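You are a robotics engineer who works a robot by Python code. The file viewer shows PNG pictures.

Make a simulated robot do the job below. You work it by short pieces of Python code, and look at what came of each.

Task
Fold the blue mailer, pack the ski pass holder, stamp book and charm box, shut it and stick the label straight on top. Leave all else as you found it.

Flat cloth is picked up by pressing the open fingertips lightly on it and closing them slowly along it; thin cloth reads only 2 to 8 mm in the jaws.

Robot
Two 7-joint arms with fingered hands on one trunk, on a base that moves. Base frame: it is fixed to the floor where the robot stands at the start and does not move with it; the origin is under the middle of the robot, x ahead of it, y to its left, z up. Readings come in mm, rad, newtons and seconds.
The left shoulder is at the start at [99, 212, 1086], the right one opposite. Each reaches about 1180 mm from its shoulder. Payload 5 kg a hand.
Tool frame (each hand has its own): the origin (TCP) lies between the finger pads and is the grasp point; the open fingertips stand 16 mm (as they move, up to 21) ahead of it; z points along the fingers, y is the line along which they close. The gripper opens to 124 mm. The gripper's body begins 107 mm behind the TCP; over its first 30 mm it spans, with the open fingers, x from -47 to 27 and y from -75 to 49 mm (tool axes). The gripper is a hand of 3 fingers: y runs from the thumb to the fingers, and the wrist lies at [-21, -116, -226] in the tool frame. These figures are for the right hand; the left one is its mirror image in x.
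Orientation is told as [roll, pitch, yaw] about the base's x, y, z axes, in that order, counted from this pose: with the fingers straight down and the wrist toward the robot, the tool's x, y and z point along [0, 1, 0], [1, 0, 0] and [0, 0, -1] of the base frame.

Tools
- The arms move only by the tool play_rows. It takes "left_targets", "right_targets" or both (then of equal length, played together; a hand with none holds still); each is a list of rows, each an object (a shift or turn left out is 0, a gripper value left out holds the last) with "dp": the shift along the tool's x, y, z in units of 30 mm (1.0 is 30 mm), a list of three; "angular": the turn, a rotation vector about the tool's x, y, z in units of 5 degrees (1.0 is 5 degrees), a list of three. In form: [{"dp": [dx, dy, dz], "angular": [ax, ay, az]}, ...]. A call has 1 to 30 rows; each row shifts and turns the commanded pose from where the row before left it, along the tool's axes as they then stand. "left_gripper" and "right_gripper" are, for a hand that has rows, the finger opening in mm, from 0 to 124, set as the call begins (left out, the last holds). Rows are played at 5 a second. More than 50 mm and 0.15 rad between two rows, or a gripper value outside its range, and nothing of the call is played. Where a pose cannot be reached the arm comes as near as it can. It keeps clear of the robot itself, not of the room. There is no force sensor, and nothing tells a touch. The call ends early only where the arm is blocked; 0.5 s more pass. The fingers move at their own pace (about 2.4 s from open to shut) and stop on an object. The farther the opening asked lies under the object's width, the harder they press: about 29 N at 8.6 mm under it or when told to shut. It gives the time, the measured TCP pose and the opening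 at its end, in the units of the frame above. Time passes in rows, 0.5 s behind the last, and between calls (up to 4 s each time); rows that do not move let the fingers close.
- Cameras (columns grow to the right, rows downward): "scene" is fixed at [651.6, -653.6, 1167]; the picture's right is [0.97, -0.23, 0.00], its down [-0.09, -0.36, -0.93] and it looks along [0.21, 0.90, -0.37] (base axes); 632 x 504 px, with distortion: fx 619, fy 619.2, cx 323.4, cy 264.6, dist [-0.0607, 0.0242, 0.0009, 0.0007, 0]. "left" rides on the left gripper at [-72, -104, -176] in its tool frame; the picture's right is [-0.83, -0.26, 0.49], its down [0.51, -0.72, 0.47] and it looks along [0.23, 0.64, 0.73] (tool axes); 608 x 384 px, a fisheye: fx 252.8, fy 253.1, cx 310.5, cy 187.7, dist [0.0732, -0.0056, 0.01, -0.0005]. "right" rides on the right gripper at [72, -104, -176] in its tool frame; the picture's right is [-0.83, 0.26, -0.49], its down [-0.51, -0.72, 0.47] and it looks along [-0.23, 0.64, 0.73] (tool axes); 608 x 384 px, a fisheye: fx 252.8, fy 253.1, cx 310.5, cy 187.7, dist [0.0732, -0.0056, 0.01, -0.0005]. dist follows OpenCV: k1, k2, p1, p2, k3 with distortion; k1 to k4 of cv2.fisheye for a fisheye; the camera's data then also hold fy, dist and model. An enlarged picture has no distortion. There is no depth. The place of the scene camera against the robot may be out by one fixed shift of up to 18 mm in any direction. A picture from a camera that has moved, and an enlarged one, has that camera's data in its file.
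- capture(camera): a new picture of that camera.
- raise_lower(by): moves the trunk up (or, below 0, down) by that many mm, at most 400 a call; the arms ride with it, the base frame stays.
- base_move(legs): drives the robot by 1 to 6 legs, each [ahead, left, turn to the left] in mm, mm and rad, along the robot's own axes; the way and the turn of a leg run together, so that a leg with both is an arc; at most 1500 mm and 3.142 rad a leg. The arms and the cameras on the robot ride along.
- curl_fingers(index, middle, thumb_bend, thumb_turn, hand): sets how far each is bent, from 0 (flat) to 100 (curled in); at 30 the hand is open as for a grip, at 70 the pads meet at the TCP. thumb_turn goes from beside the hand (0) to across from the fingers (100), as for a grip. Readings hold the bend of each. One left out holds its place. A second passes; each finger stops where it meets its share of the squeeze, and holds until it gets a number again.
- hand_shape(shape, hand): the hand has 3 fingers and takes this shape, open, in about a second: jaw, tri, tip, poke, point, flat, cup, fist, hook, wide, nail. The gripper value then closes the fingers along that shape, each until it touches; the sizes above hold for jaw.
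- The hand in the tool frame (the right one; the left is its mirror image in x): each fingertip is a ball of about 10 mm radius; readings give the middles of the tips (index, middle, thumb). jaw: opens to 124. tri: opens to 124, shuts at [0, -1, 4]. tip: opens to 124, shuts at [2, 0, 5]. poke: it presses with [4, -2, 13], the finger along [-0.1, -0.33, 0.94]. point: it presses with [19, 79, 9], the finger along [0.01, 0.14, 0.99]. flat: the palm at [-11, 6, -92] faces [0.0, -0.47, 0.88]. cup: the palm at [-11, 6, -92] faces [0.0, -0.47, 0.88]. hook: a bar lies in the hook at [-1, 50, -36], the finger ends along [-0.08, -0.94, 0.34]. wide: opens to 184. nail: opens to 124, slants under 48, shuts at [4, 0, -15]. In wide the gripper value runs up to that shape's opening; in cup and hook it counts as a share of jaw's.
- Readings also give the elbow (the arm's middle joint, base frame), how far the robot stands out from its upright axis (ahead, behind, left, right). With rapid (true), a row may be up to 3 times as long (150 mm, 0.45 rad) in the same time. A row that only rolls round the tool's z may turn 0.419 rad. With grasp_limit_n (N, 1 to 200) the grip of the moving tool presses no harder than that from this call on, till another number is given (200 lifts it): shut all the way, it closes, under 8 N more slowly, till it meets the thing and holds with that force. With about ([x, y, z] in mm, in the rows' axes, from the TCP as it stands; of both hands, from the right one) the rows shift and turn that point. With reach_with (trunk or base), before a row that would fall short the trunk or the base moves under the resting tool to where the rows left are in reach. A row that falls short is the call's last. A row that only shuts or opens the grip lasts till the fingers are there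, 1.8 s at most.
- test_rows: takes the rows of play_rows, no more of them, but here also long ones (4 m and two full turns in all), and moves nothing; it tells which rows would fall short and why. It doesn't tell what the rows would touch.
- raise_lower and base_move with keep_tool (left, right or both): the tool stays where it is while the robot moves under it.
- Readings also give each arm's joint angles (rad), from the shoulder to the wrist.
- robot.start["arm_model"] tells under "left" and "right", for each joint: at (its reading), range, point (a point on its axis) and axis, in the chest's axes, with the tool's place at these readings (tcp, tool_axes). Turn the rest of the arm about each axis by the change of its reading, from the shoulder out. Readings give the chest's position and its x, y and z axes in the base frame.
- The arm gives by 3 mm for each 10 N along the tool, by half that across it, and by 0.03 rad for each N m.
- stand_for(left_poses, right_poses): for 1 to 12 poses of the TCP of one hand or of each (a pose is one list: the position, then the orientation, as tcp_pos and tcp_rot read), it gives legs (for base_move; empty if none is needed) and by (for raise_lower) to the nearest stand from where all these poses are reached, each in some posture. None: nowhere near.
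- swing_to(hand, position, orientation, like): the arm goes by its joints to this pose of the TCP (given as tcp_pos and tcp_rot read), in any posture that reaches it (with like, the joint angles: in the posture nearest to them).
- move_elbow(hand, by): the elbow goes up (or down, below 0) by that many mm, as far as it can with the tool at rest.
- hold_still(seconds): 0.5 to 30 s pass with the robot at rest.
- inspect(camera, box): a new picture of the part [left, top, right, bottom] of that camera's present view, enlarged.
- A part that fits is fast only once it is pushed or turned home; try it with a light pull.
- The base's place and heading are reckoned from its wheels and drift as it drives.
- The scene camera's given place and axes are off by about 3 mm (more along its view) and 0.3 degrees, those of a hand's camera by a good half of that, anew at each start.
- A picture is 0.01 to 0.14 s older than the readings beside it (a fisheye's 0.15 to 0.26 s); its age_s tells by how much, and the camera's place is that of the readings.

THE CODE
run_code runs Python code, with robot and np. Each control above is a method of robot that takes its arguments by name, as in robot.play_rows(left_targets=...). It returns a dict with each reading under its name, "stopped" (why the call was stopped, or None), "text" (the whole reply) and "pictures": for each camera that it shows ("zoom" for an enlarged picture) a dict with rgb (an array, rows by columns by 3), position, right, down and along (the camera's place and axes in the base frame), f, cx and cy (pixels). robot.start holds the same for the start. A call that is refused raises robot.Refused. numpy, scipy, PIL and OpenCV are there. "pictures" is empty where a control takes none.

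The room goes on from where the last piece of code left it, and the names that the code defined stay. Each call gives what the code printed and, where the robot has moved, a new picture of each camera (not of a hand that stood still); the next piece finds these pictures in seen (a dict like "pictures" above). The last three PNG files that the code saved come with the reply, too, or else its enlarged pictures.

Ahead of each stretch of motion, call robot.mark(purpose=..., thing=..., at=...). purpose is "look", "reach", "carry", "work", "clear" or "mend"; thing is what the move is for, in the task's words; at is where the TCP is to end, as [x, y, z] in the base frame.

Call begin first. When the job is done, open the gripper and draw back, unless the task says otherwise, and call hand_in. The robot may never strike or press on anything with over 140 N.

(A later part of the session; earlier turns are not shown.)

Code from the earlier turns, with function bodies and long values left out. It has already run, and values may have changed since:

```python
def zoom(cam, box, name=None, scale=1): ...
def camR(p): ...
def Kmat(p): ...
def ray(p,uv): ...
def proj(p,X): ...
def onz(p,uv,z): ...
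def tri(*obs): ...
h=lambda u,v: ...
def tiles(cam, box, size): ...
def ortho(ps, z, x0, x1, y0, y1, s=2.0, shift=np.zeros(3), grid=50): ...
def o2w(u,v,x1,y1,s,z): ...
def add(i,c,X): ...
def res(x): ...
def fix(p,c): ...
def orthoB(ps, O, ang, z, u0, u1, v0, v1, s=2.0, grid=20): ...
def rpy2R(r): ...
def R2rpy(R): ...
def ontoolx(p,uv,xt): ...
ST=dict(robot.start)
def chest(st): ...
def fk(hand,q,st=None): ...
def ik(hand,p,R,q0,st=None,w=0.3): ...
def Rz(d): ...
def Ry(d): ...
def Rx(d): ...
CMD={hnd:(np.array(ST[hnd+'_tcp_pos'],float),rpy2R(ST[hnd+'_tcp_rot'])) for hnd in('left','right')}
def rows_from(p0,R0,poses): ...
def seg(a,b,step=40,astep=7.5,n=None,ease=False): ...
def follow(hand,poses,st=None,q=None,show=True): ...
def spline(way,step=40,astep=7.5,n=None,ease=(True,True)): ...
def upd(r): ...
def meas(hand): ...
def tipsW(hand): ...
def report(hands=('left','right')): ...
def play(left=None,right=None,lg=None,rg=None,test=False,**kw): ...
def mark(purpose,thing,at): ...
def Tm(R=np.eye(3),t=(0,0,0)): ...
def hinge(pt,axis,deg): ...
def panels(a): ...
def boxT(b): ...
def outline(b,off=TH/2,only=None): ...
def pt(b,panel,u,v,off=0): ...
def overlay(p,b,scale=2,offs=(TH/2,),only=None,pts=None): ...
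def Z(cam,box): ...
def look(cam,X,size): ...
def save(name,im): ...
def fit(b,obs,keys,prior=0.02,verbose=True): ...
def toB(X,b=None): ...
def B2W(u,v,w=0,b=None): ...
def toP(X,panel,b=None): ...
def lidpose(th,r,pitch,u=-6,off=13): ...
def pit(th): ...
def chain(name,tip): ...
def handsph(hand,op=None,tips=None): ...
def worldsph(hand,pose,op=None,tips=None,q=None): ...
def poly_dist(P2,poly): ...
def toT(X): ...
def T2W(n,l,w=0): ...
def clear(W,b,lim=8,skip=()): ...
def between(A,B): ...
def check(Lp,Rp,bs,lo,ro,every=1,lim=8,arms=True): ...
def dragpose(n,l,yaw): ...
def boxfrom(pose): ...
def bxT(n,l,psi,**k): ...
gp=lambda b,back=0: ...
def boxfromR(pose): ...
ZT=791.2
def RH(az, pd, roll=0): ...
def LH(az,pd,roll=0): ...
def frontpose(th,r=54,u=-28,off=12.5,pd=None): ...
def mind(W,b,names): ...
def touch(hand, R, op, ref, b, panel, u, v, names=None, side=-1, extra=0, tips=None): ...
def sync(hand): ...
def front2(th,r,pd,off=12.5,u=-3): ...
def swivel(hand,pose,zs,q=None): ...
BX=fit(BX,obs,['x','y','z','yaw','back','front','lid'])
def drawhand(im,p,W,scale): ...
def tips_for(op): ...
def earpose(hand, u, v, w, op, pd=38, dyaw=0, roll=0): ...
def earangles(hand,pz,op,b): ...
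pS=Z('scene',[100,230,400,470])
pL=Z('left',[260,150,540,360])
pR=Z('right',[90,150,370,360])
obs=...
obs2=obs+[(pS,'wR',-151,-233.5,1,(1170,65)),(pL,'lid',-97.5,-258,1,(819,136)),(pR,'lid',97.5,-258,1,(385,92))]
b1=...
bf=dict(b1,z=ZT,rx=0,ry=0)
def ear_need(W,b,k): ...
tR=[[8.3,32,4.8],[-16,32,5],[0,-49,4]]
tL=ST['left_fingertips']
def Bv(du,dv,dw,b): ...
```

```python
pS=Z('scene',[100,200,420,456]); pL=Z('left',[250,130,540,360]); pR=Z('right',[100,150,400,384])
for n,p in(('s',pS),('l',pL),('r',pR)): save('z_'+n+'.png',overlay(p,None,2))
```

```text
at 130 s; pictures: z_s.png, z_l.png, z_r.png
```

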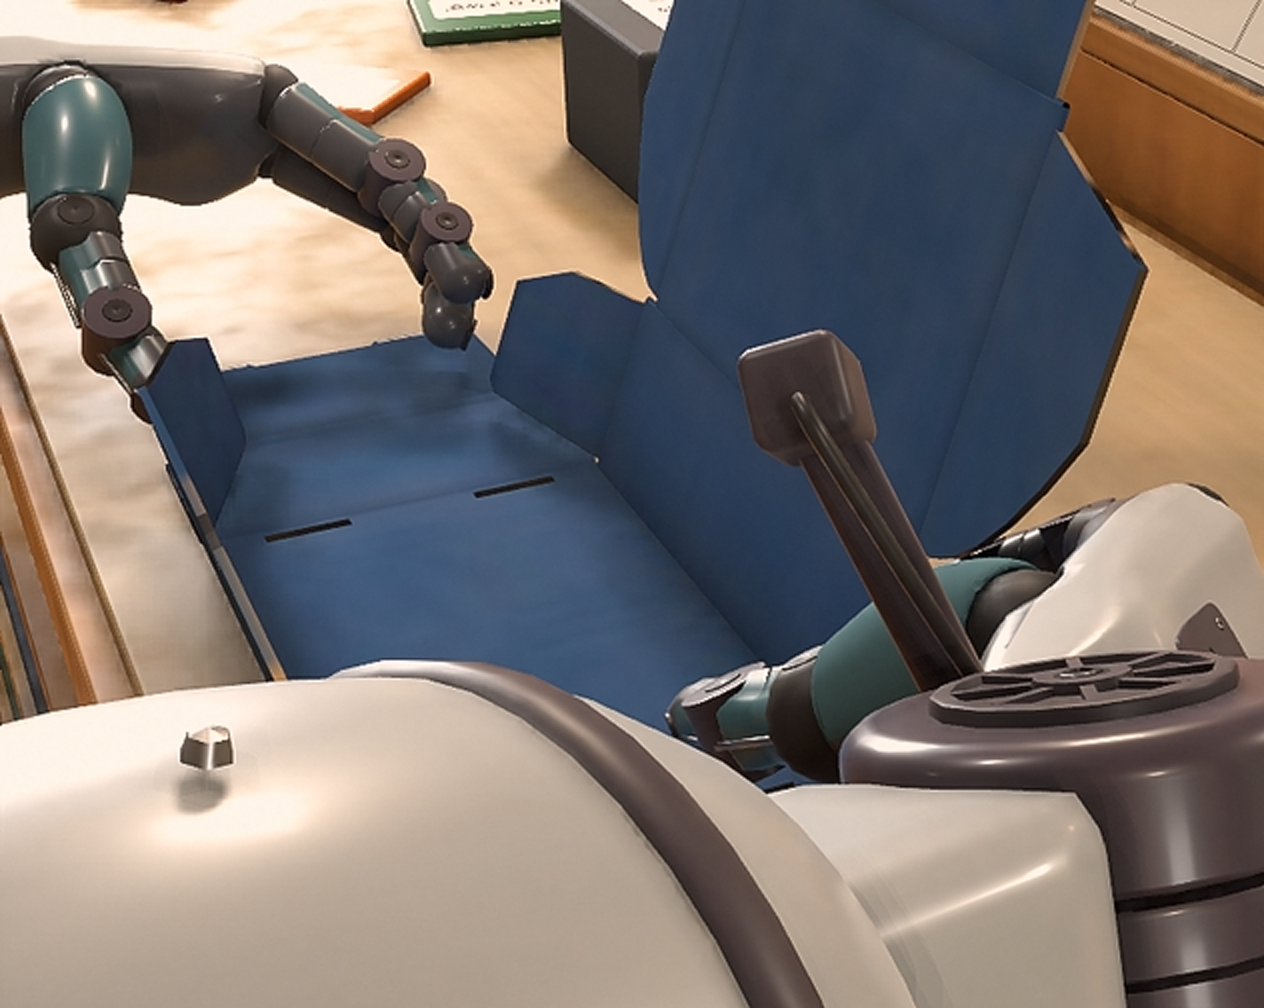

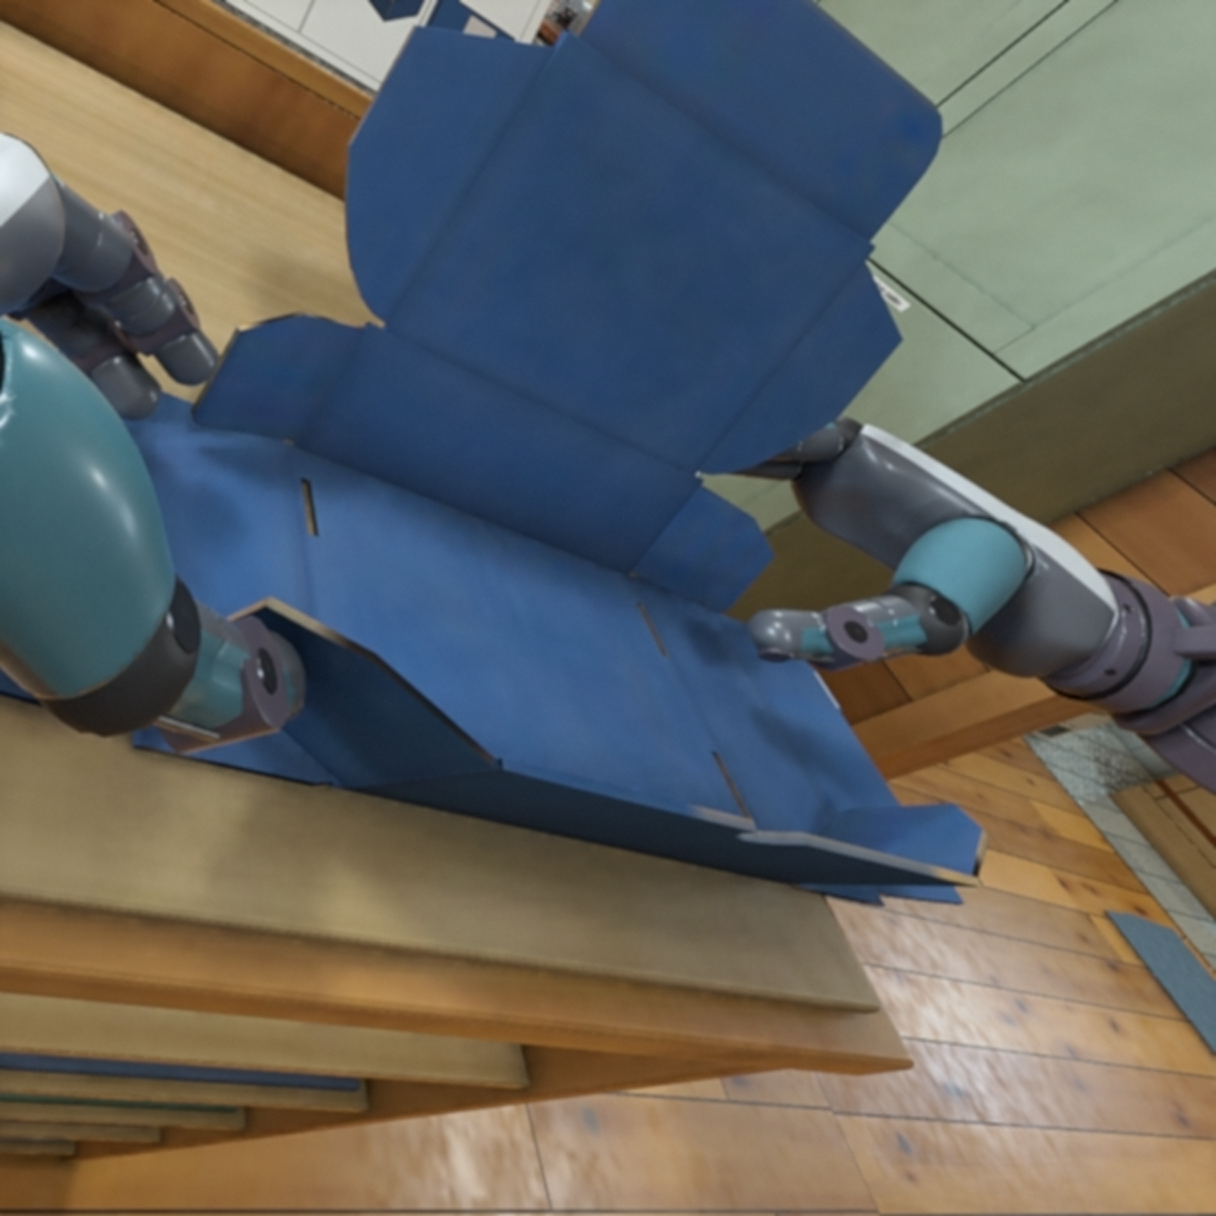

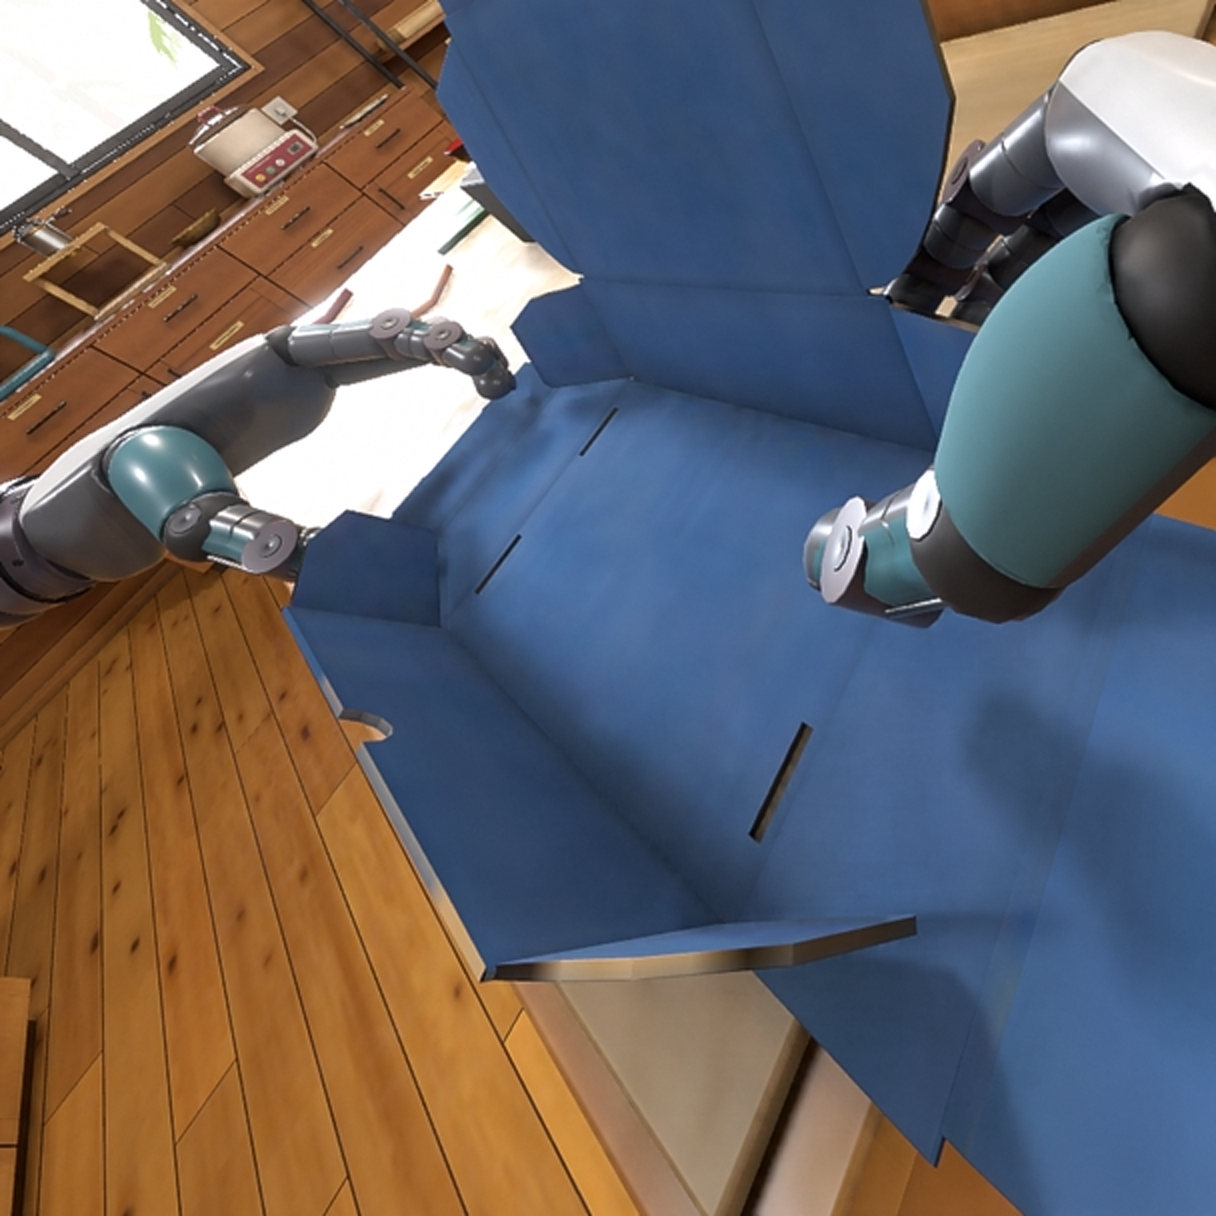

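```python
obs=[(pS,'base',101.6,-21,1,(475,495)),(pS,'base',101.6,-49,1,(553,479)),(pS,'base',101.6,21,1,(351,522)),(pS,'base',101.6,49,1,(266,540)),
(pS,'beL',105,-127,1,(645,303)),(pS,'beL',142,-124.8,1,(575,273)),(pS,'beL',167.3,-111.7,1,(518,282)),(pS,'beL',167.3,-73.7,1,(491,383)),
(pS,'feL',142,124.8,1,(174,341)),(pS,'feL',167.3,111.7,1,(208,339)),(pS,'feL',167.3,73.7,1,(246,436)),(pS,'wR',-151,-233.5,1,(1141,268)),(pS,'lid',-97.5,-258,1,(1063,104)),
(pR,'base',-101.6,49,1,(756,838)),(pR,'base',-101.6,21,1,(807,725)),(pR,'base',101.6,-49,1,(616,408)),(pR,'base',101.6,-21,1,(582,456)),(pR,'base',101.6,21,1,(520,536)),(pR,'base',101.6,49,1,(477,593)),
(pR,'oR',-171.5,67.7,1,(936,1164)),(pR,'front',-105,129,1,(487,968)),(pR,'front',105,129,1,(286,609)),(pR,'feR',-167.3,111.7,1,(915,916)),(pR,'feR',-142,124.8,1,(795,944)),
(pR,'feL',167.3,111.7,1,(347,511)),(pR,'beL',167.3,-111.7,1,(512,327)),
(pL,'beR',-167.3,-111.7,1,(772,553)),(pL,'beR',-142,-124.8,1,(752,518)),(pL,'base',101.6,-49,1,(305,479)),(pL,'base',101.6,-21,1,(315,535)),(pL,'feL',167.3,111.7,0,(271,601)),(pL,'lid',-97.5,-258,1,(873,247)),(pL,'oR',-171.5,67.7,1,(882,902)),(pL,'iR',-239,61,1,(962,901))]
b2=fit(dict(BX,yaw=98,front=75,back=60,feL=50,feR=30,beL=30,beR=20),obs,['x','y','yaw','front','back','lid','feL','feR','beL','beR'])
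for n,p in(('s',pS),('l',pL),('r',pR)): save('z_'+n+'.png',overlay(p,b2,2))
for hd in('left','right'):
    print(hd,np.round(toB(tipsW(hd),b2),1).tolist(),clear(worldsph(hd,meas(hd),tips=ST[hd+'_fingertips']),b2,6))
print('table',[np.round(toT(B2W(u,v,0,b2))).tolist() for u,v in((0,0),(108,66),(-108,66),(-108,-66),(239,61),(-239,61))])
```

```text
{'x': 675.2, 'y': -21.6, 'yaw': 102.9, 'front': 78.2, 'back': 70.8, 'lid': -0.5, 'feL': 23.8, 'feR': 34.9, 'beL': 20.0, 'beR': 9.0} res [ 0.4  0.8  0.7  0.6  0.6  1.5  1.8  2.8  3.   1.8  2.3  1.2  0.4  1.4  1.7  2.   1.5  1.4  1.8  0.6  1.7  1.7 20.5 26.9  2.   1.   0.6  1.7  1.7  1.1  1.
  1.   1.7  1.5]
left [[177.7, -21.3, 45.7], [188.0, -16.3, 24.7], [162.4, 49.5, 39.1]] {'feL:thumb': -11}
right [[-100.7, -92.7, 46.3], [-113.1, -92.6, 27.1], [-121.6, -14.9, 42.5]] {'back:index': -2, 'lid:index': 3, 'beR:index': -1, 'beR:middle': 5, 'wR:index': 6}
table [[[101.0, -127.0, 791.0]], [[36.0, -19.0, 791.0]], [[35.0, -235.0, 791.0]], [[167.0, -235.0, 791.0]], [[41.0, 112.0, 791.0]], [[39.0, -366.0, 791.0]]]
at 130 s; pictures: z_s.png, z_l.png, z_r.png
```

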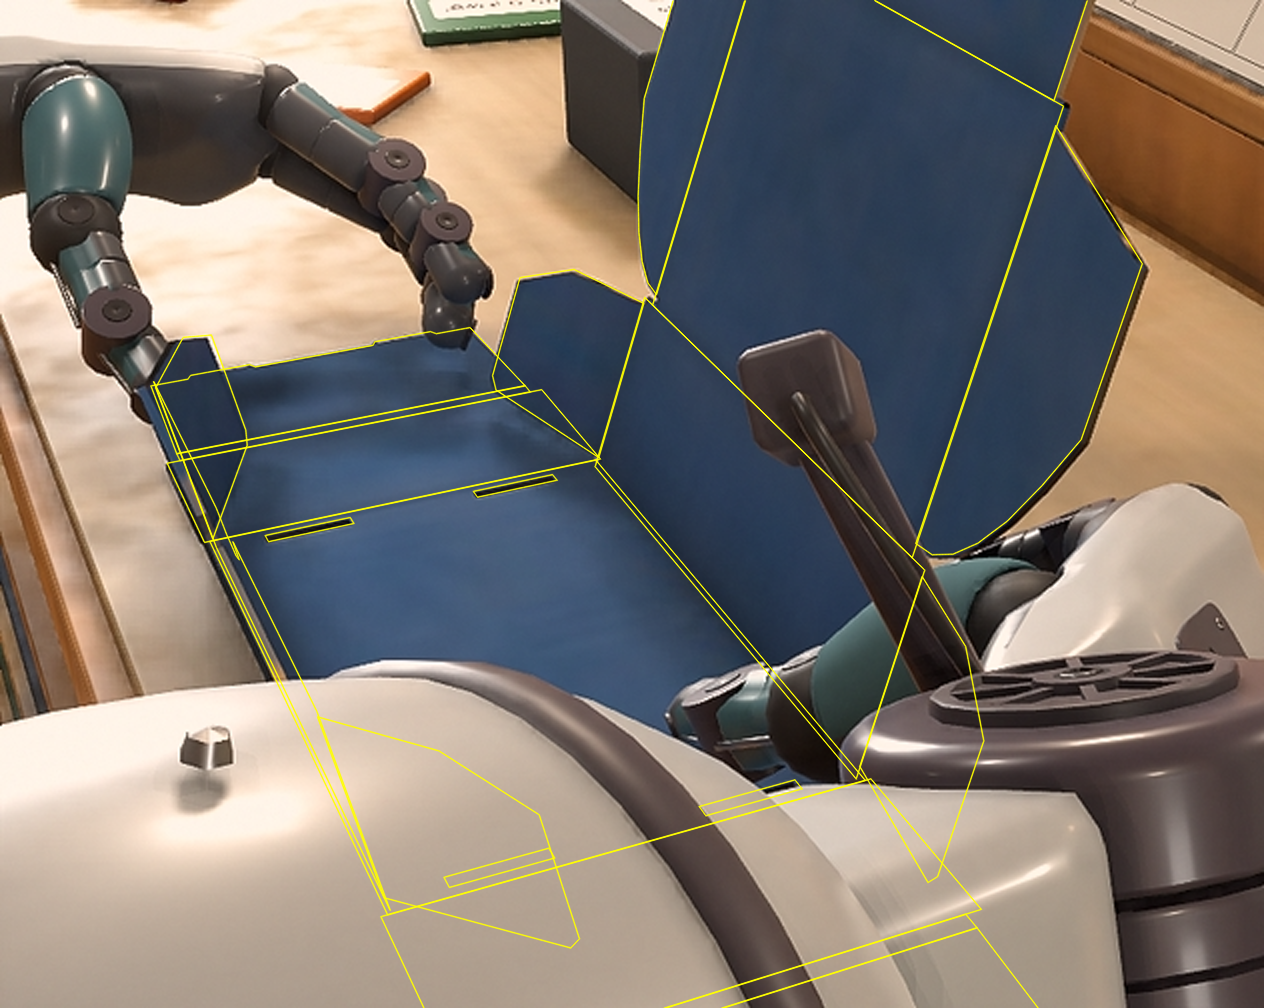

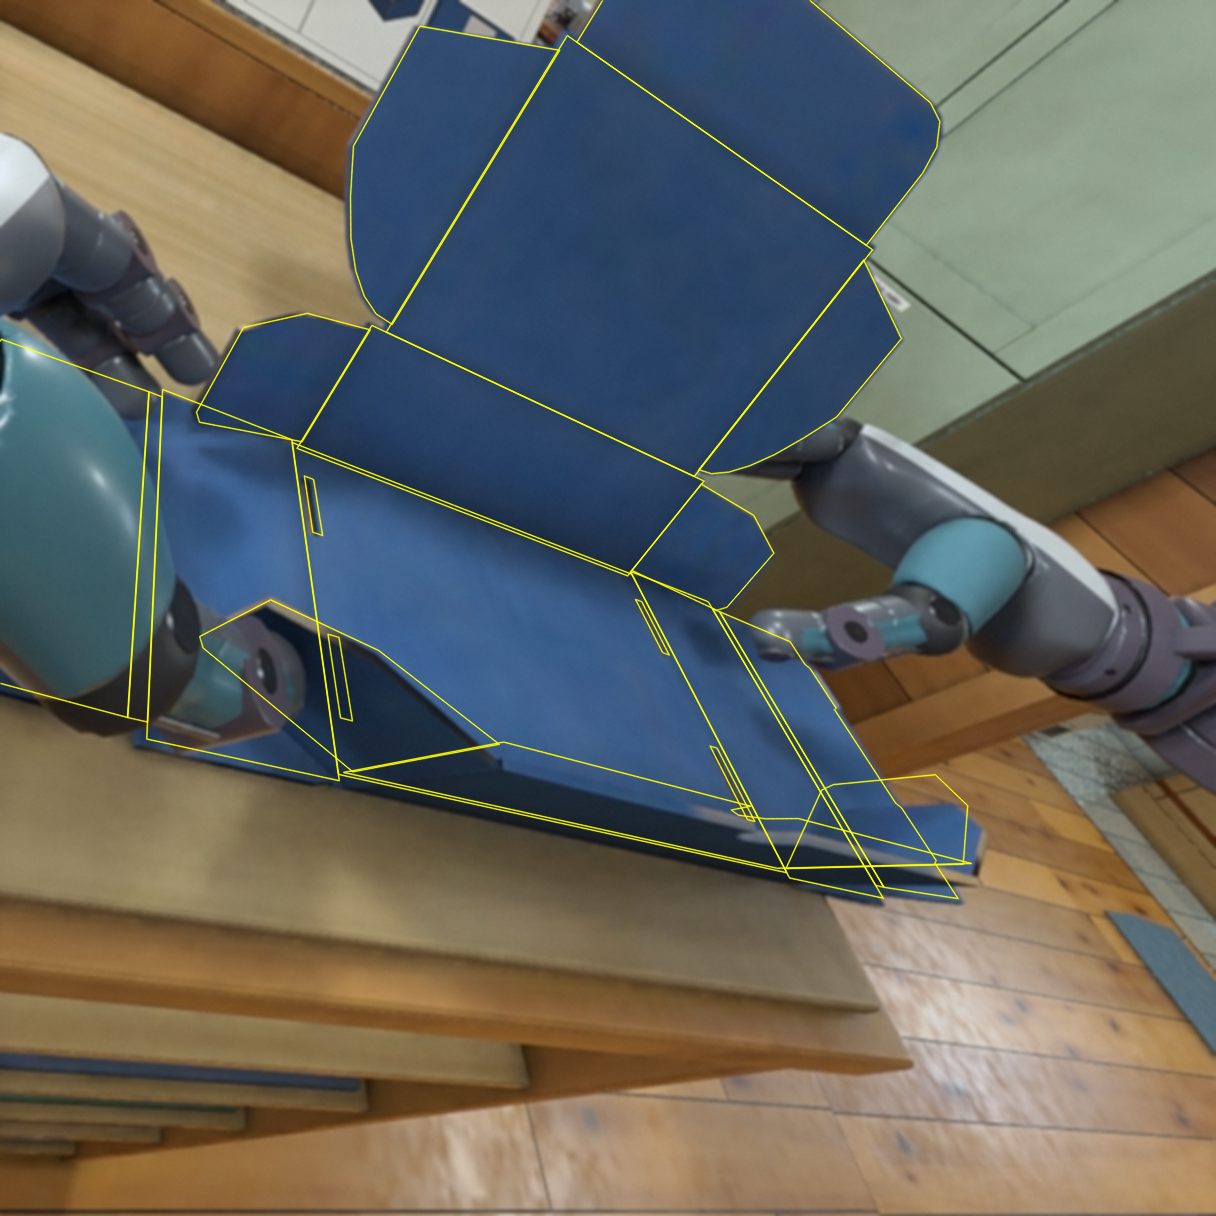

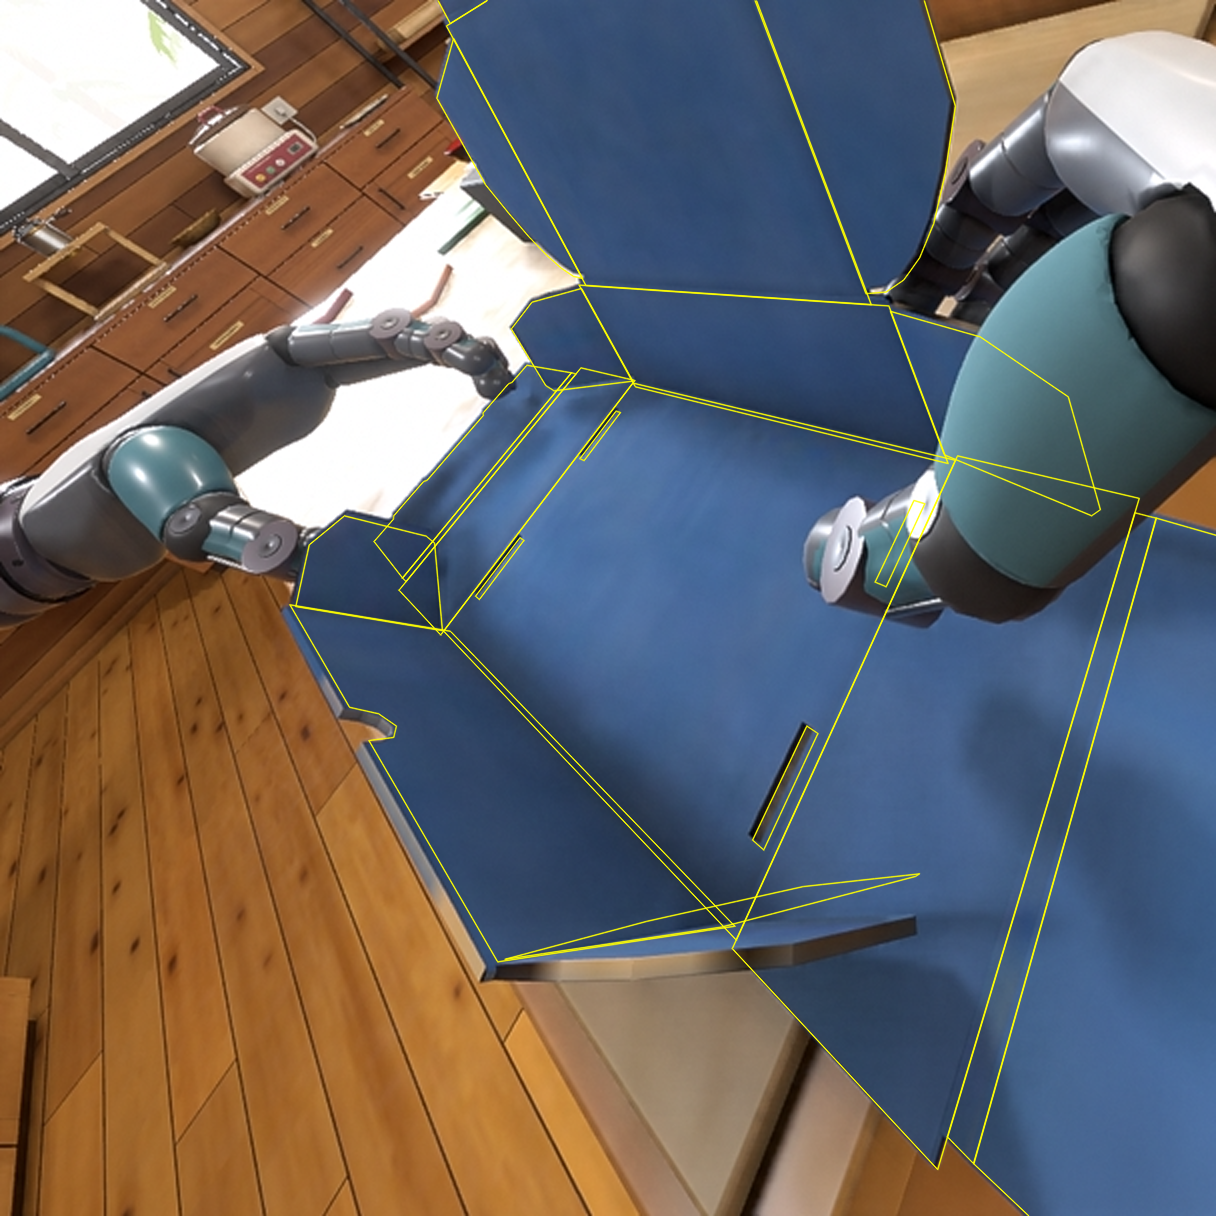

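```python
obs[22]=(pR,'feR',-167.3,73.7,1,(915,916)); obs[23]=(pR,'feR',-167.3,111.7,1,(795,944))
obs+=[(pL,'front',105,129,-1,(500,768)),(pL,'front',-105,129,-1,(975,884))]
b2=fit(b2,obs,['x','y','yaw','front','back','lid','feL','feR','beL','beR'])
BX=b2; YW=BX['yaw']
def BR(b=None): return Rz((b or BX)['yaw'])
def backpinch(b,theta,u=-80,hh=36,pd=30,off=0,dyaw=0):
    R=BR(b)@Rx(90-theta)@BR(b).T@RH(b['yaw']+dyaw,pd,0)
    X=pt(dict(b,back=theta),'back',u,-66-hh,off)
    return X-R@np.array([0,0,4.5]),R
for pd in(25,30,35):
  for hh in(36,40):
    for th in(70,87):
        pz=backpinch(BX,th,hh=hh,pd=pd); q,e=ik('right',*pz,np.array(ST['right_joint angles']))
        W=worldsph('right',pz,3,q=q)
        print(pd,hh,th,np.round(toB(W[[9,19,29],:3])).tolist(),clear(W,dict(BX,back=th),8,skip=('back',)),np.round(q,2),round(e,1))
print([ (j['range']) for j in robot.start['arm_model']['right']['joints']] if 'joints' in robot.start['arm_model']['right'] else robot.start['arm_model']['right'])
```

```text
{'x': 675.0, 'y': -21.0, 'yaw': 102.8, 'front': 76.2, 'back': 70.8, 'lid': -0.8, 'feL': 24.6, 'feR': 29.3, 'beL': 20.3, 'beR': 8.7} res [0.7 1.1 1.  1.  0.6 1.7 2.  3.1 2.  2.2 3.5 1.1 0.5 1.3 1.3 1.7 1.2 1.  1.4 0.9 1.  0.1 0.4 0.5 2.7 0.9 0.4 1.6 1.5 1.1 1.  1.1 1.2 1.3 1.4 1.2]
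25 36 70 [[-76.0, -91.0, 37.0], [-86.0, -84.0, 16.0], [-81.0, -67.0, 38.0]] {'mat:middle': 6} [ 1.5  0.8 -1.3  1.5  2.1 -0.7  0.5] 0.0
25 36 87 [[-76.0, -79.0, 43.0], [-86.0, -79.0, 20.0], [-81.0, -56.0, 37.0]] {} [ 1.4  0.9 -1.3  1.6  2.3 -0.5  0.1] 0.0
25 40 70 [[-76.0, -92.0, 41.0], [-86.0, -85.0, 20.0], [-81.0, -69.0, 42.0]] {'lid:index': 7} [ 1.5  0.8 -1.3  1.5  2.1 -0.7  0.5] 0.0
25 40 87 [[-76.0, -79.0, 47.0], [-86.0, -79.0, 24.0], [-81.0, -56.0, 41.0]] {'lid:index': 7} [ 1.4  0.9 -1.3  1.6  2.3 -0.5  0.1] 0.0
30 36 70 [[-75.0, -91.0, 37.0], [-87.0, -84.0, 16.0], [-81.0, -67.0, 38.0]] {'mat:middle': 7} [ 1.5  0.8 -1.3  1.5  2.  -0.7  0.6] 0.0
30 36 87 [[-75.0, -79.0, 43.0], [-87.0, -79.0, 21.0], [-81.0, -56.0, 37.0]] {} [ 1.5  0.9 -1.3  1.6  2.1 -0.5  0.2] 0.0
30 40 70 [[-75.0, -92.0, 41.0], [-87.0, -86.0, 20.0], [-81.0, -69.0, 42.0]] {'lid:index': 7} [ 1.5  0.8 -1.3  1.5  2.  -0.7  0.6] 0.0
30 40 87 [[-75.0, -79.0, 47.0], [-87.0, -79.0, 25.0], [-81.0, -56.0, 41.0]] {'lid:index': 7} [ 1.5  0.9 -1.3  1.6  2.1 -0.5  0.2] 0.0
35 36 70 [[-75.0, -91.0, 37.0], [-88.0, -84.0, 17.0], [-81.0, -67.0, 38.0]] {'mat:middle': 8} [ 1.5  0.8 -1.3  1.5  1.9 -0.8  0.6] 0.0
35 36 87 [[-75.0, -79.0, 42.0], [-88.0, -79.0, 22.0], [-81.0, -56.0, 37.0]] {} [ 1.5  0.9 -1.3  1.6  1.9 -0.5  0.4] 0.0
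35 40 70 [[-75.0, -92.0, 40.0], [-88.0, -86.0, 21.0], [-81.0, -69.0, 42.0]] {'lid:index': 8, 'wR:palm': 8} [ 1.5  0.8 -1.3  1.5  1.9 -0.8  0.6] 0.0
35 40 87 [[-75.0, -79.0, 46.0], [-88.0, -79.0, 26.0], [-81.0, -56.0, 41.0]] {'lid:index': 8, 'wR:palm': 8} [ 1.5  0.9 -1.3  1.6  1.9 -0.5  0.4] 0.0
{'at': [1.85022, 0.45204, -0.94649, 2.14257, 0.80861, -2.00992, 1.22068], 'range': [[-1.15192, 2.96706], [-0.40143, 2.56563], [-2.56563, 2.56563], [0.03491, 2.51327], [-2.86234, 2.86234], [-2.00713, 2.00713], [-3.00197, 3.00197]], 'point': [[20.0, -128.0, 0.0], [20.0, -211.7, 0.0], [144.1, -274.4, 35.6], [440.1, -394.5, 142.4], [424.9, -273.4, 222.1], [329.7, -18.1, 348.4], [382.3, -18.1, 332.4]], 'axis': [[0.0, -1.0, 0.0], [0.2758, 0.0, -0.9612], [0.8647, -0.4368, 0.2481], [-0.4692, -0.5258, 0.7095], [-0.317, 0.8501, 0.4204], [0.2721, -0.3431, 0.899], [0.9571, 0.0, -0.2897]], 'slides': [False, False, False, False, False, False, False], 'tcp': [556.2, 3.3, 234.6], 'tool_axes': [[0.0, 1.0, 0.0001], [0.8074, -0.0001, 0.59], [0.59, 0.0, -0.8074]]}
at 130 s; pictures: none, as the robot has not moved
```

```python
PIN=backpinch(BX,70,u=-78,hh=38,pd=30)
Rp=spline([CMD['right'],backpinch(BX,70,u=-78,hh=38,pd=30,off=-4)],12,6,n=7)
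E0=earpose('left',140,-8,44.5,145,pd=29,dyaw=0)
Lp=spline([CMD['left'],earpose('left',178,2,43,125,pd=29,dyaw=10),earpose('left',170,-7,44,145,pd=29,dyaw=3),E0],12,6,n=8)
ops=[108,118,128,138,145,145,145,145]
for i in range(8):
    WL=worldsph('left',Lp[i],ops[i]); WR=worldsph('right',Rp[min(i,6)],tips=ST['right_fingertips'])
    print(i,np.round(toB(WL[[9,19,29],:3])).tolist(),clear(WL,BX,6),'|',np.round(toB(WR[[9,19,29],:3])).tolist(),clear(WR,dict(BX,back=max(62,71-3*i)),4))
play(Lp,Rp,test=True)
```

```text
0 [[187.0, -51.0, 47.0], [198.0, -49.0, 25.0], [158.0, 74.0, 40.0]] {} | [[-98.0, -96.0, 44.0], [-111.0, -95.0, 25.0], [-118.0, -18.0, 43.0]] {'back:index': 2, 'beR:index': 3}
1 [[189.0, -64.0, 48.0], [200.0, -63.0, 26.0], [167.0, 72.0, 41.0]] {} | [[-93.0, -100.0, 41.0], [-106.0, -98.0, 22.0], [-110.0, -22.0, 45.0]] {}
2 [[180.0, -77.0, 48.0], [192.0, -76.0, 26.0], [168.0, 71.0, 41.0]] {} | [[-89.0, -105.0, 38.0], [-101.0, -100.0, 20.0], [-102.0, -26.0, 47.0]] {}
3 [[170.0, -86.0, 48.0], [181.0, -86.0, 26.0], [167.0, 72.0, 41.0]] {} | [[-84.0, -109.0, 35.0], [-96.0, -103.0, 17.0], [-94.0, -30.0, 49.0]] {}
4 [[160.0, -91.0, 49.0], [172.0, -92.0, 27.0], [160.0, 73.0, 42.0]] {'feL:thumb': 4} | [[-79.0, -113.0, 32.0], [-91.0, -105.0, 15.0], [-86.0, -35.0, 51.0]] {}
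5 [[149.0, -92.0, 49.0], [161.0, -92.0, 27.0], [152.0, 73.0, 42.0]] {'feL:thumb': -1} | [[-75.0, -116.0, 30.0], [-88.0, -107.0, 13.0], [-79.0, -38.0, 52.0]] {'mat:middle': 4}
6 [[141.0, -91.0, 49.0], [153.0, -92.0, 27.0], [146.0, 74.0, 42.0]] {'feL:thumb': -4} | [[-74.0, -117.0, 29.0], [-86.0, -108.0, 12.0], [-77.0, -40.0, 53.0]] {'mat:middle': 3}
7 [[137.0, -90.0, 49.0], [149.0, -91.0, 28.0], [143.0, 74.0, 42.0]] {'feL:thumb': -6, 'beL:index': 6} | [[-74.0, -117.0, 29.0], [-86.0, -108.0, 12.0], [-77.0, -40.0, 53.0]] {'mat:middle': 3}
every row is in reach
left fingertips at the last pose, as now bent (base frame): [[712.0, 122.0, 836.0], [709.0, 133.0, 815.0], [594.0, 102.0, 829.0]]
right fingertips at the last pose, as now bent (base frame): [[805.0, -67.0, 820.0], [799.0, -80.0, 802.0], [732.0, -87.0, 843.0]]
at 130 s; pictures: scene, left
```

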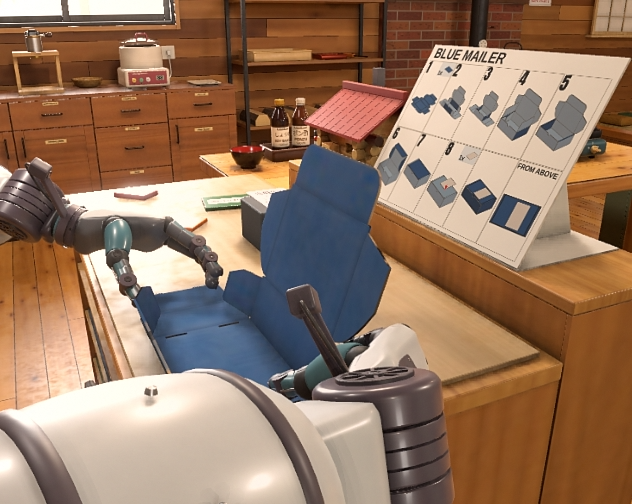

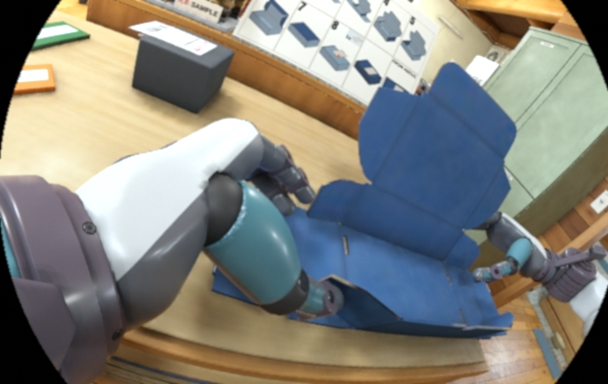

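```python
Rp=spline([CMD['right'],backpinch(BX,70,u=-78,hh=38,pd=30,off=17)],12,6,n=7)
E0=earpose('left',141,-3,44.5,156,pd=29,dyaw=0)
Lp=spline([CMD['left'],earpose('left',178,3,43,125,pd=29,dyaw=10),earpose('left',171,-2,44,145,pd=29,dyaw=3),E0],12,6,n=9)
ops=[108,118,128,138,148,156,156,156,156]
for i in range(9):
    WL=worldsph('left',Lp[i],ops[i]); WR=worldsph('right',Rp[min(i,6)],tips=ST['right_fingertips'])
    print(i,np.round(toB(WL[[9,19,29],:3])).tolist(),clear(WL,BX,6),'|',np.round(toB(WR[[9,19,29],:3])).tolist(),clear(WR,BX,4))
```

```text
0 [[187.0, -51.0, 47.0], [198.0, -48.0, 25.0], [157.0, 74.0, 40.0]] {} | [[-98.0, -94.0, 45.0], [-111.0, -93.0, 26.0], [-118.0, -16.0, 44.0]] {'back:index': 0, 'beR:index': 2}
1 [[189.0, -62.0, 48.0], [201.0, -61.0, 26.0], [166.0, 74.0, 41.0]] {} | [[-93.0, -95.0, 43.0], [-106.0, -92.0, 24.0], [-110.0, -16.0, 47.0]] {'back:index': 1}
2 [[183.0, -73.0, 48.0], [195.0, -72.0, 26.0], [169.0, 74.0, 41.0]] {} | [[-89.0, -96.0, 42.0], [-101.0, -92.0, 23.0], [-102.0, -17.0, 50.0]] {'back:index': 3}
3 [[173.0, -81.0, 48.0], [185.0, -81.0, 26.0], [168.0, 77.0, 41.0]] {} | [[-84.0, -97.0, 40.0], [-96.0, -91.0, 22.0], [-94.0, -18.0, 54.0]] {'back:index': 4}
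4 [[165.0, -87.0, 49.0], [177.0, -87.0, 27.0], [164.0, 81.0, 42.0]] {} | [[-79.0, -97.0, 38.0], [-91.0, -89.0, 20.0], [-86.0, -19.0, 57.0]] {'back:middle': 4}
5 [[159.0, -92.0, 50.0], [170.0, -93.0, 28.0], [159.0, 84.0, 43.0]] {} | [[-75.0, -97.0, 37.0], [-88.0, -88.0, 20.0], [-79.0, -20.0, 59.0]] {'back:middle': 3}
6 [[149.0, -92.0, 50.0], [160.0, -93.0, 28.0], [152.0, 84.0, 43.0]] {'feL:thumb': 3} | [[-74.0, -97.0, 36.0], [-86.0, -88.0, 19.0], [-77.0, -20.0, 60.0]] {'back:middle': 3}
7 [[142.0, -91.0, 49.0], [153.0, -92.0, 28.0], [146.0, 84.0, 42.0]] {'feL:thumb': 0} | [[-74.0, -97.0, 36.0], [-86.0, -88.0, 19.0], [-77.0, -20.0, 60.0]] {'back:middle': 3}
8 [[138.0, -91.0, 49.0], [150.0, -92.0, 28.0], [144.0, 85.0, 42.0]] {'feL:thumb': -1} | [[-74.0, -97.0, 36.0], [-86.0, -88.0, 19.0], [-77.0, -20.0, 60.0]] {'back:middle': 3}
at 130 s; pictures: none, as the robot has not moved
```

```python
mark('mend','blue mailer back wall',PIN[0])
r=play(Lp[:6],spline([CMD['right'],backpinch(BX,70,u=-78,hh=38,pd=30,off=16)],12,6,n=6),lg=156)
R2=[backpinch(BX,70,u=-78,hh=38,pd=30,off=o) for o in(13,8,3,0,0,0,0,0)]
r=play([Lp[5]]*4+Lp[6:],R2,rg=0)
upd(robot.hold_still(seconds=0.5)); report()
for c in ['scene','left','right']:
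    p=fix(robot.capture(camera=c)['pictures'][c],c)
    save('cur_'+c+'.png',overlay(p,dict(BX,back=70),2))
```

```text
left tcp [648.3 115.  828.6] err [ 0.2  1.1 -0.2] roterr [-0.1 -0.   0.2] open 157.0 wide bend [24.0, 23.0, 0.0, 100.0] 
   tips [[-9.3, 86.9, -7.2], [15.9, 87.8, -6.2], [0.2, -89.1, -6.8]] elbow [174.4, 602.1, 948.4] q [0.775, 1.005, -0.728, 2.129, 0.407, -0.428, 1.785]
right tcp [771.5 -84.4 828.4] err [ 0.6 -1.2  0.8] roterr [ 0.1 -0.3 -0.1] open 0.0 wide bend [71.0, 71.0, 68.0, 100.0] 
   tips [[6.8, 4.5, 4.1], [-13.3, 3.6, 4.2], [-0.6, -11.7, 2.5]] elbow [397.8, -552.0, 1087.2] q [1.712, 0.85, -1.567, 1.52, 2.189, -0.578, 0.459]
t 134.2 stopped None chest [60.1, -0.5, 1221.5]
at 134 s; pictures: scene, right, left, cur_scene.png, cur_left.png, cur_right.png
```

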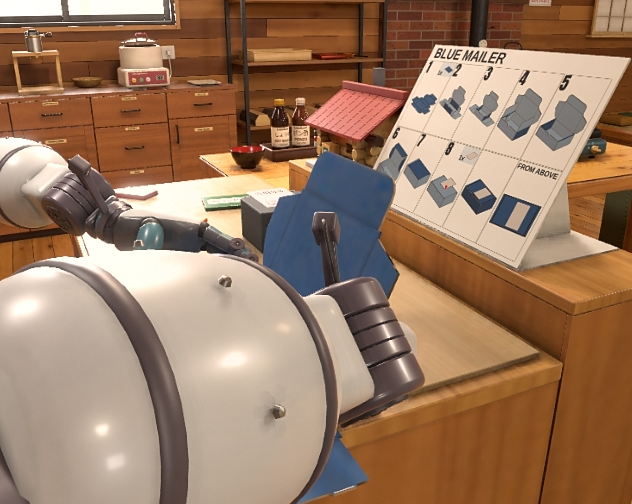

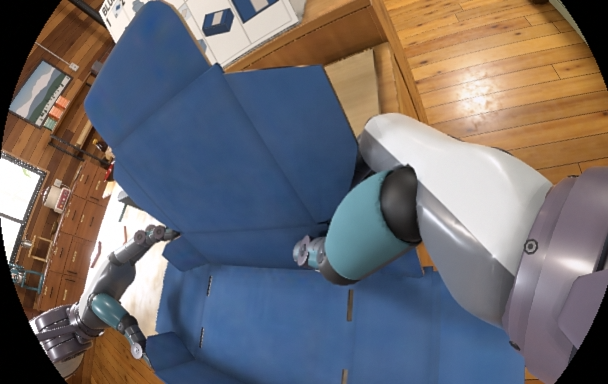

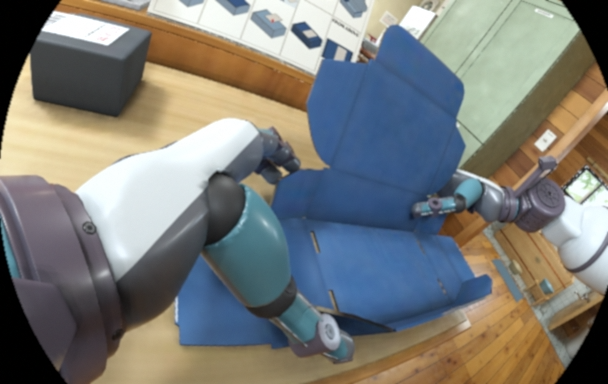

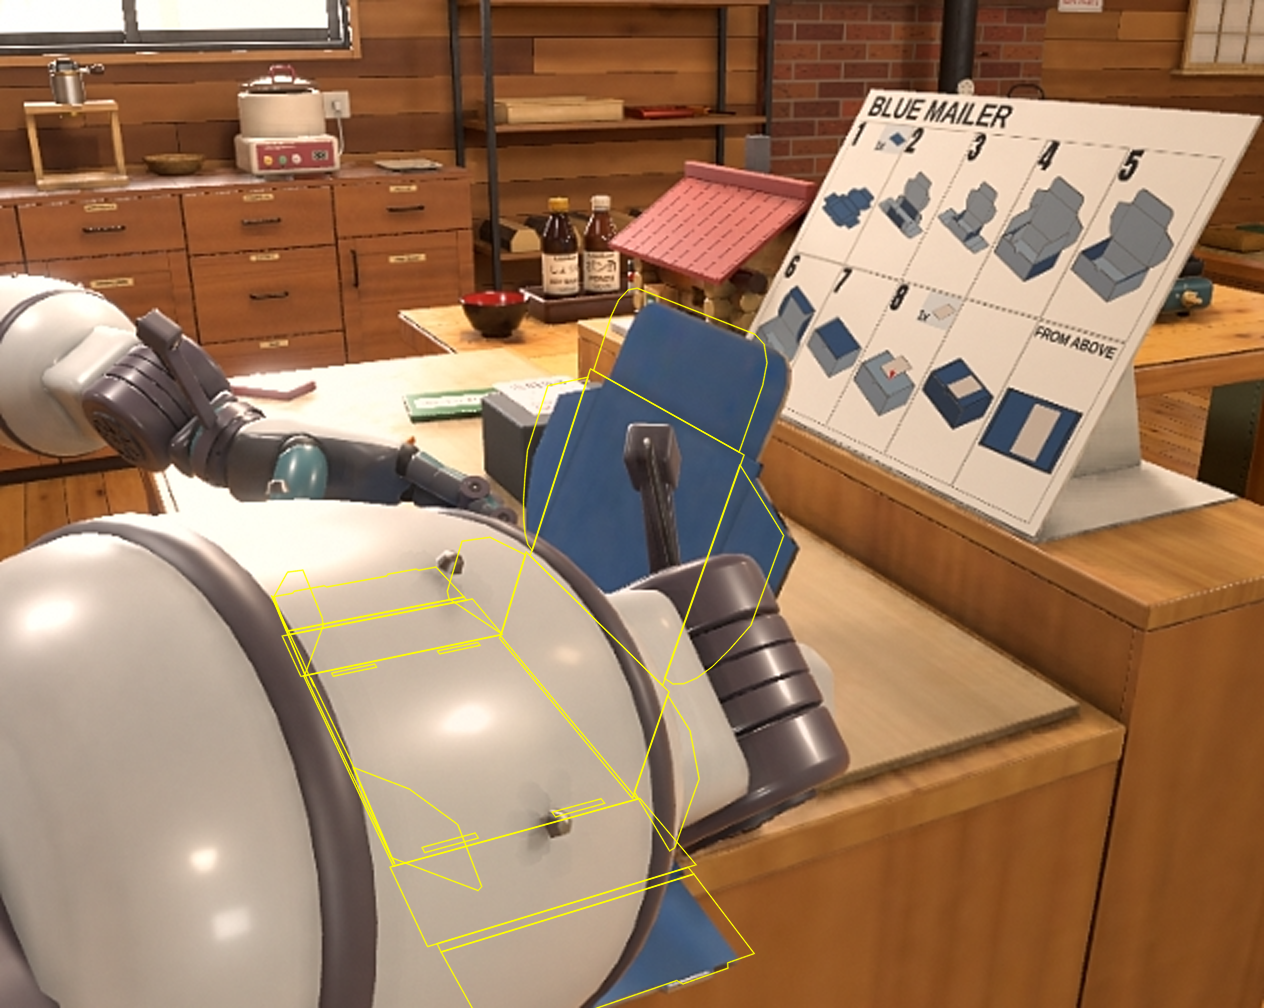

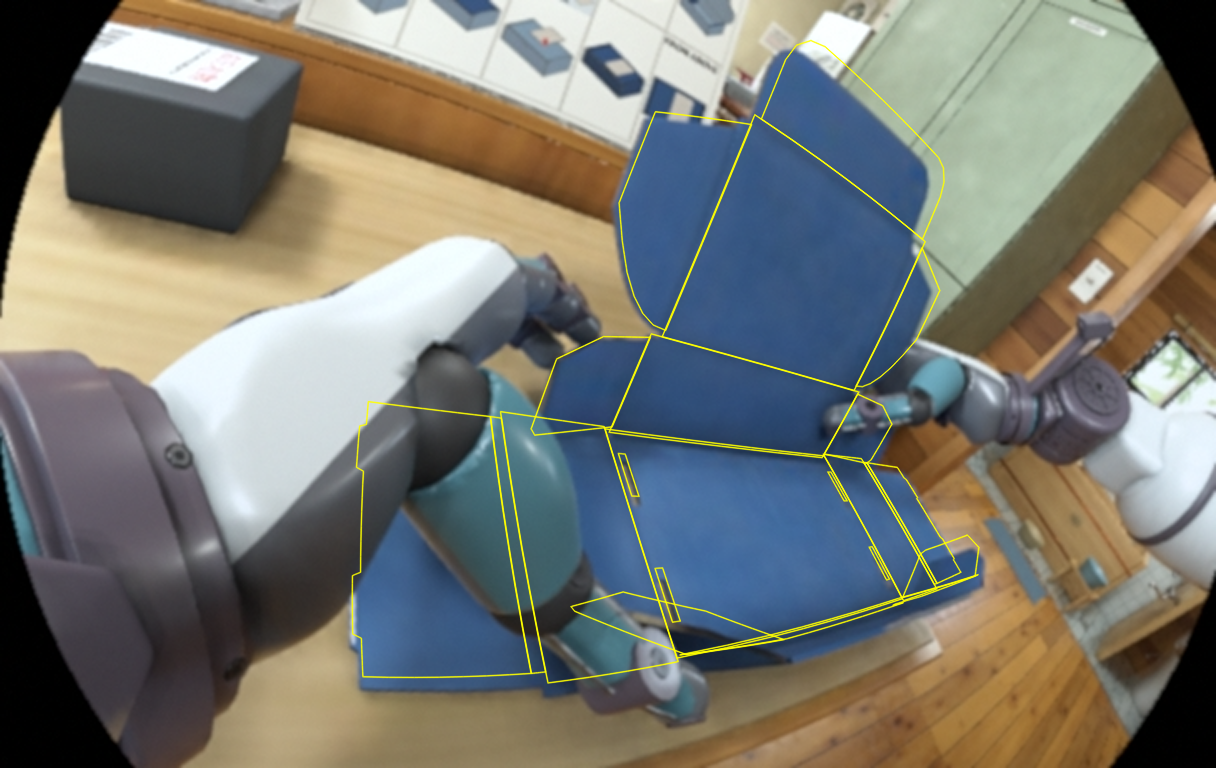

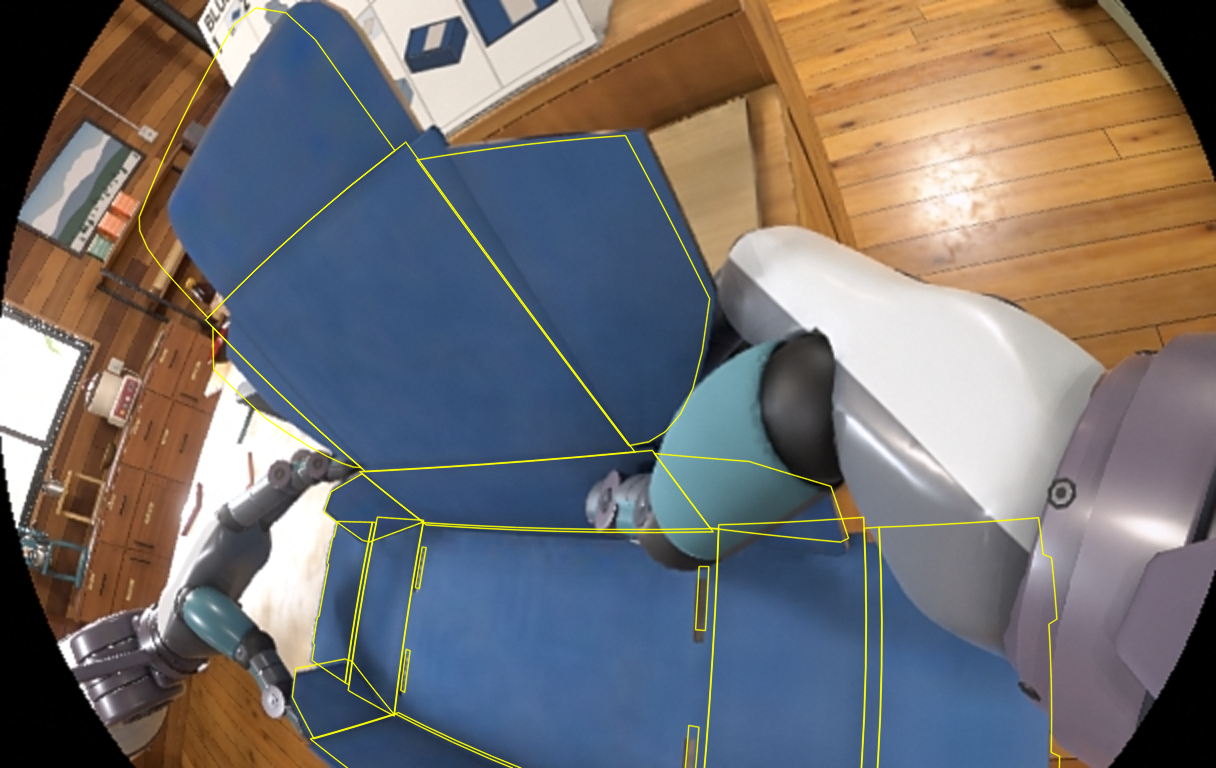

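```python
pL=Z('left',[255,150,505,360]); pR=Z('right',[130,200,450,384])
for n,p in(('l',pL),('r',pR)): save('z_'+n+'.png',overlay(p,None,2))
```

```text
at 134 s; pictures: z_l.png, z_r.png
```

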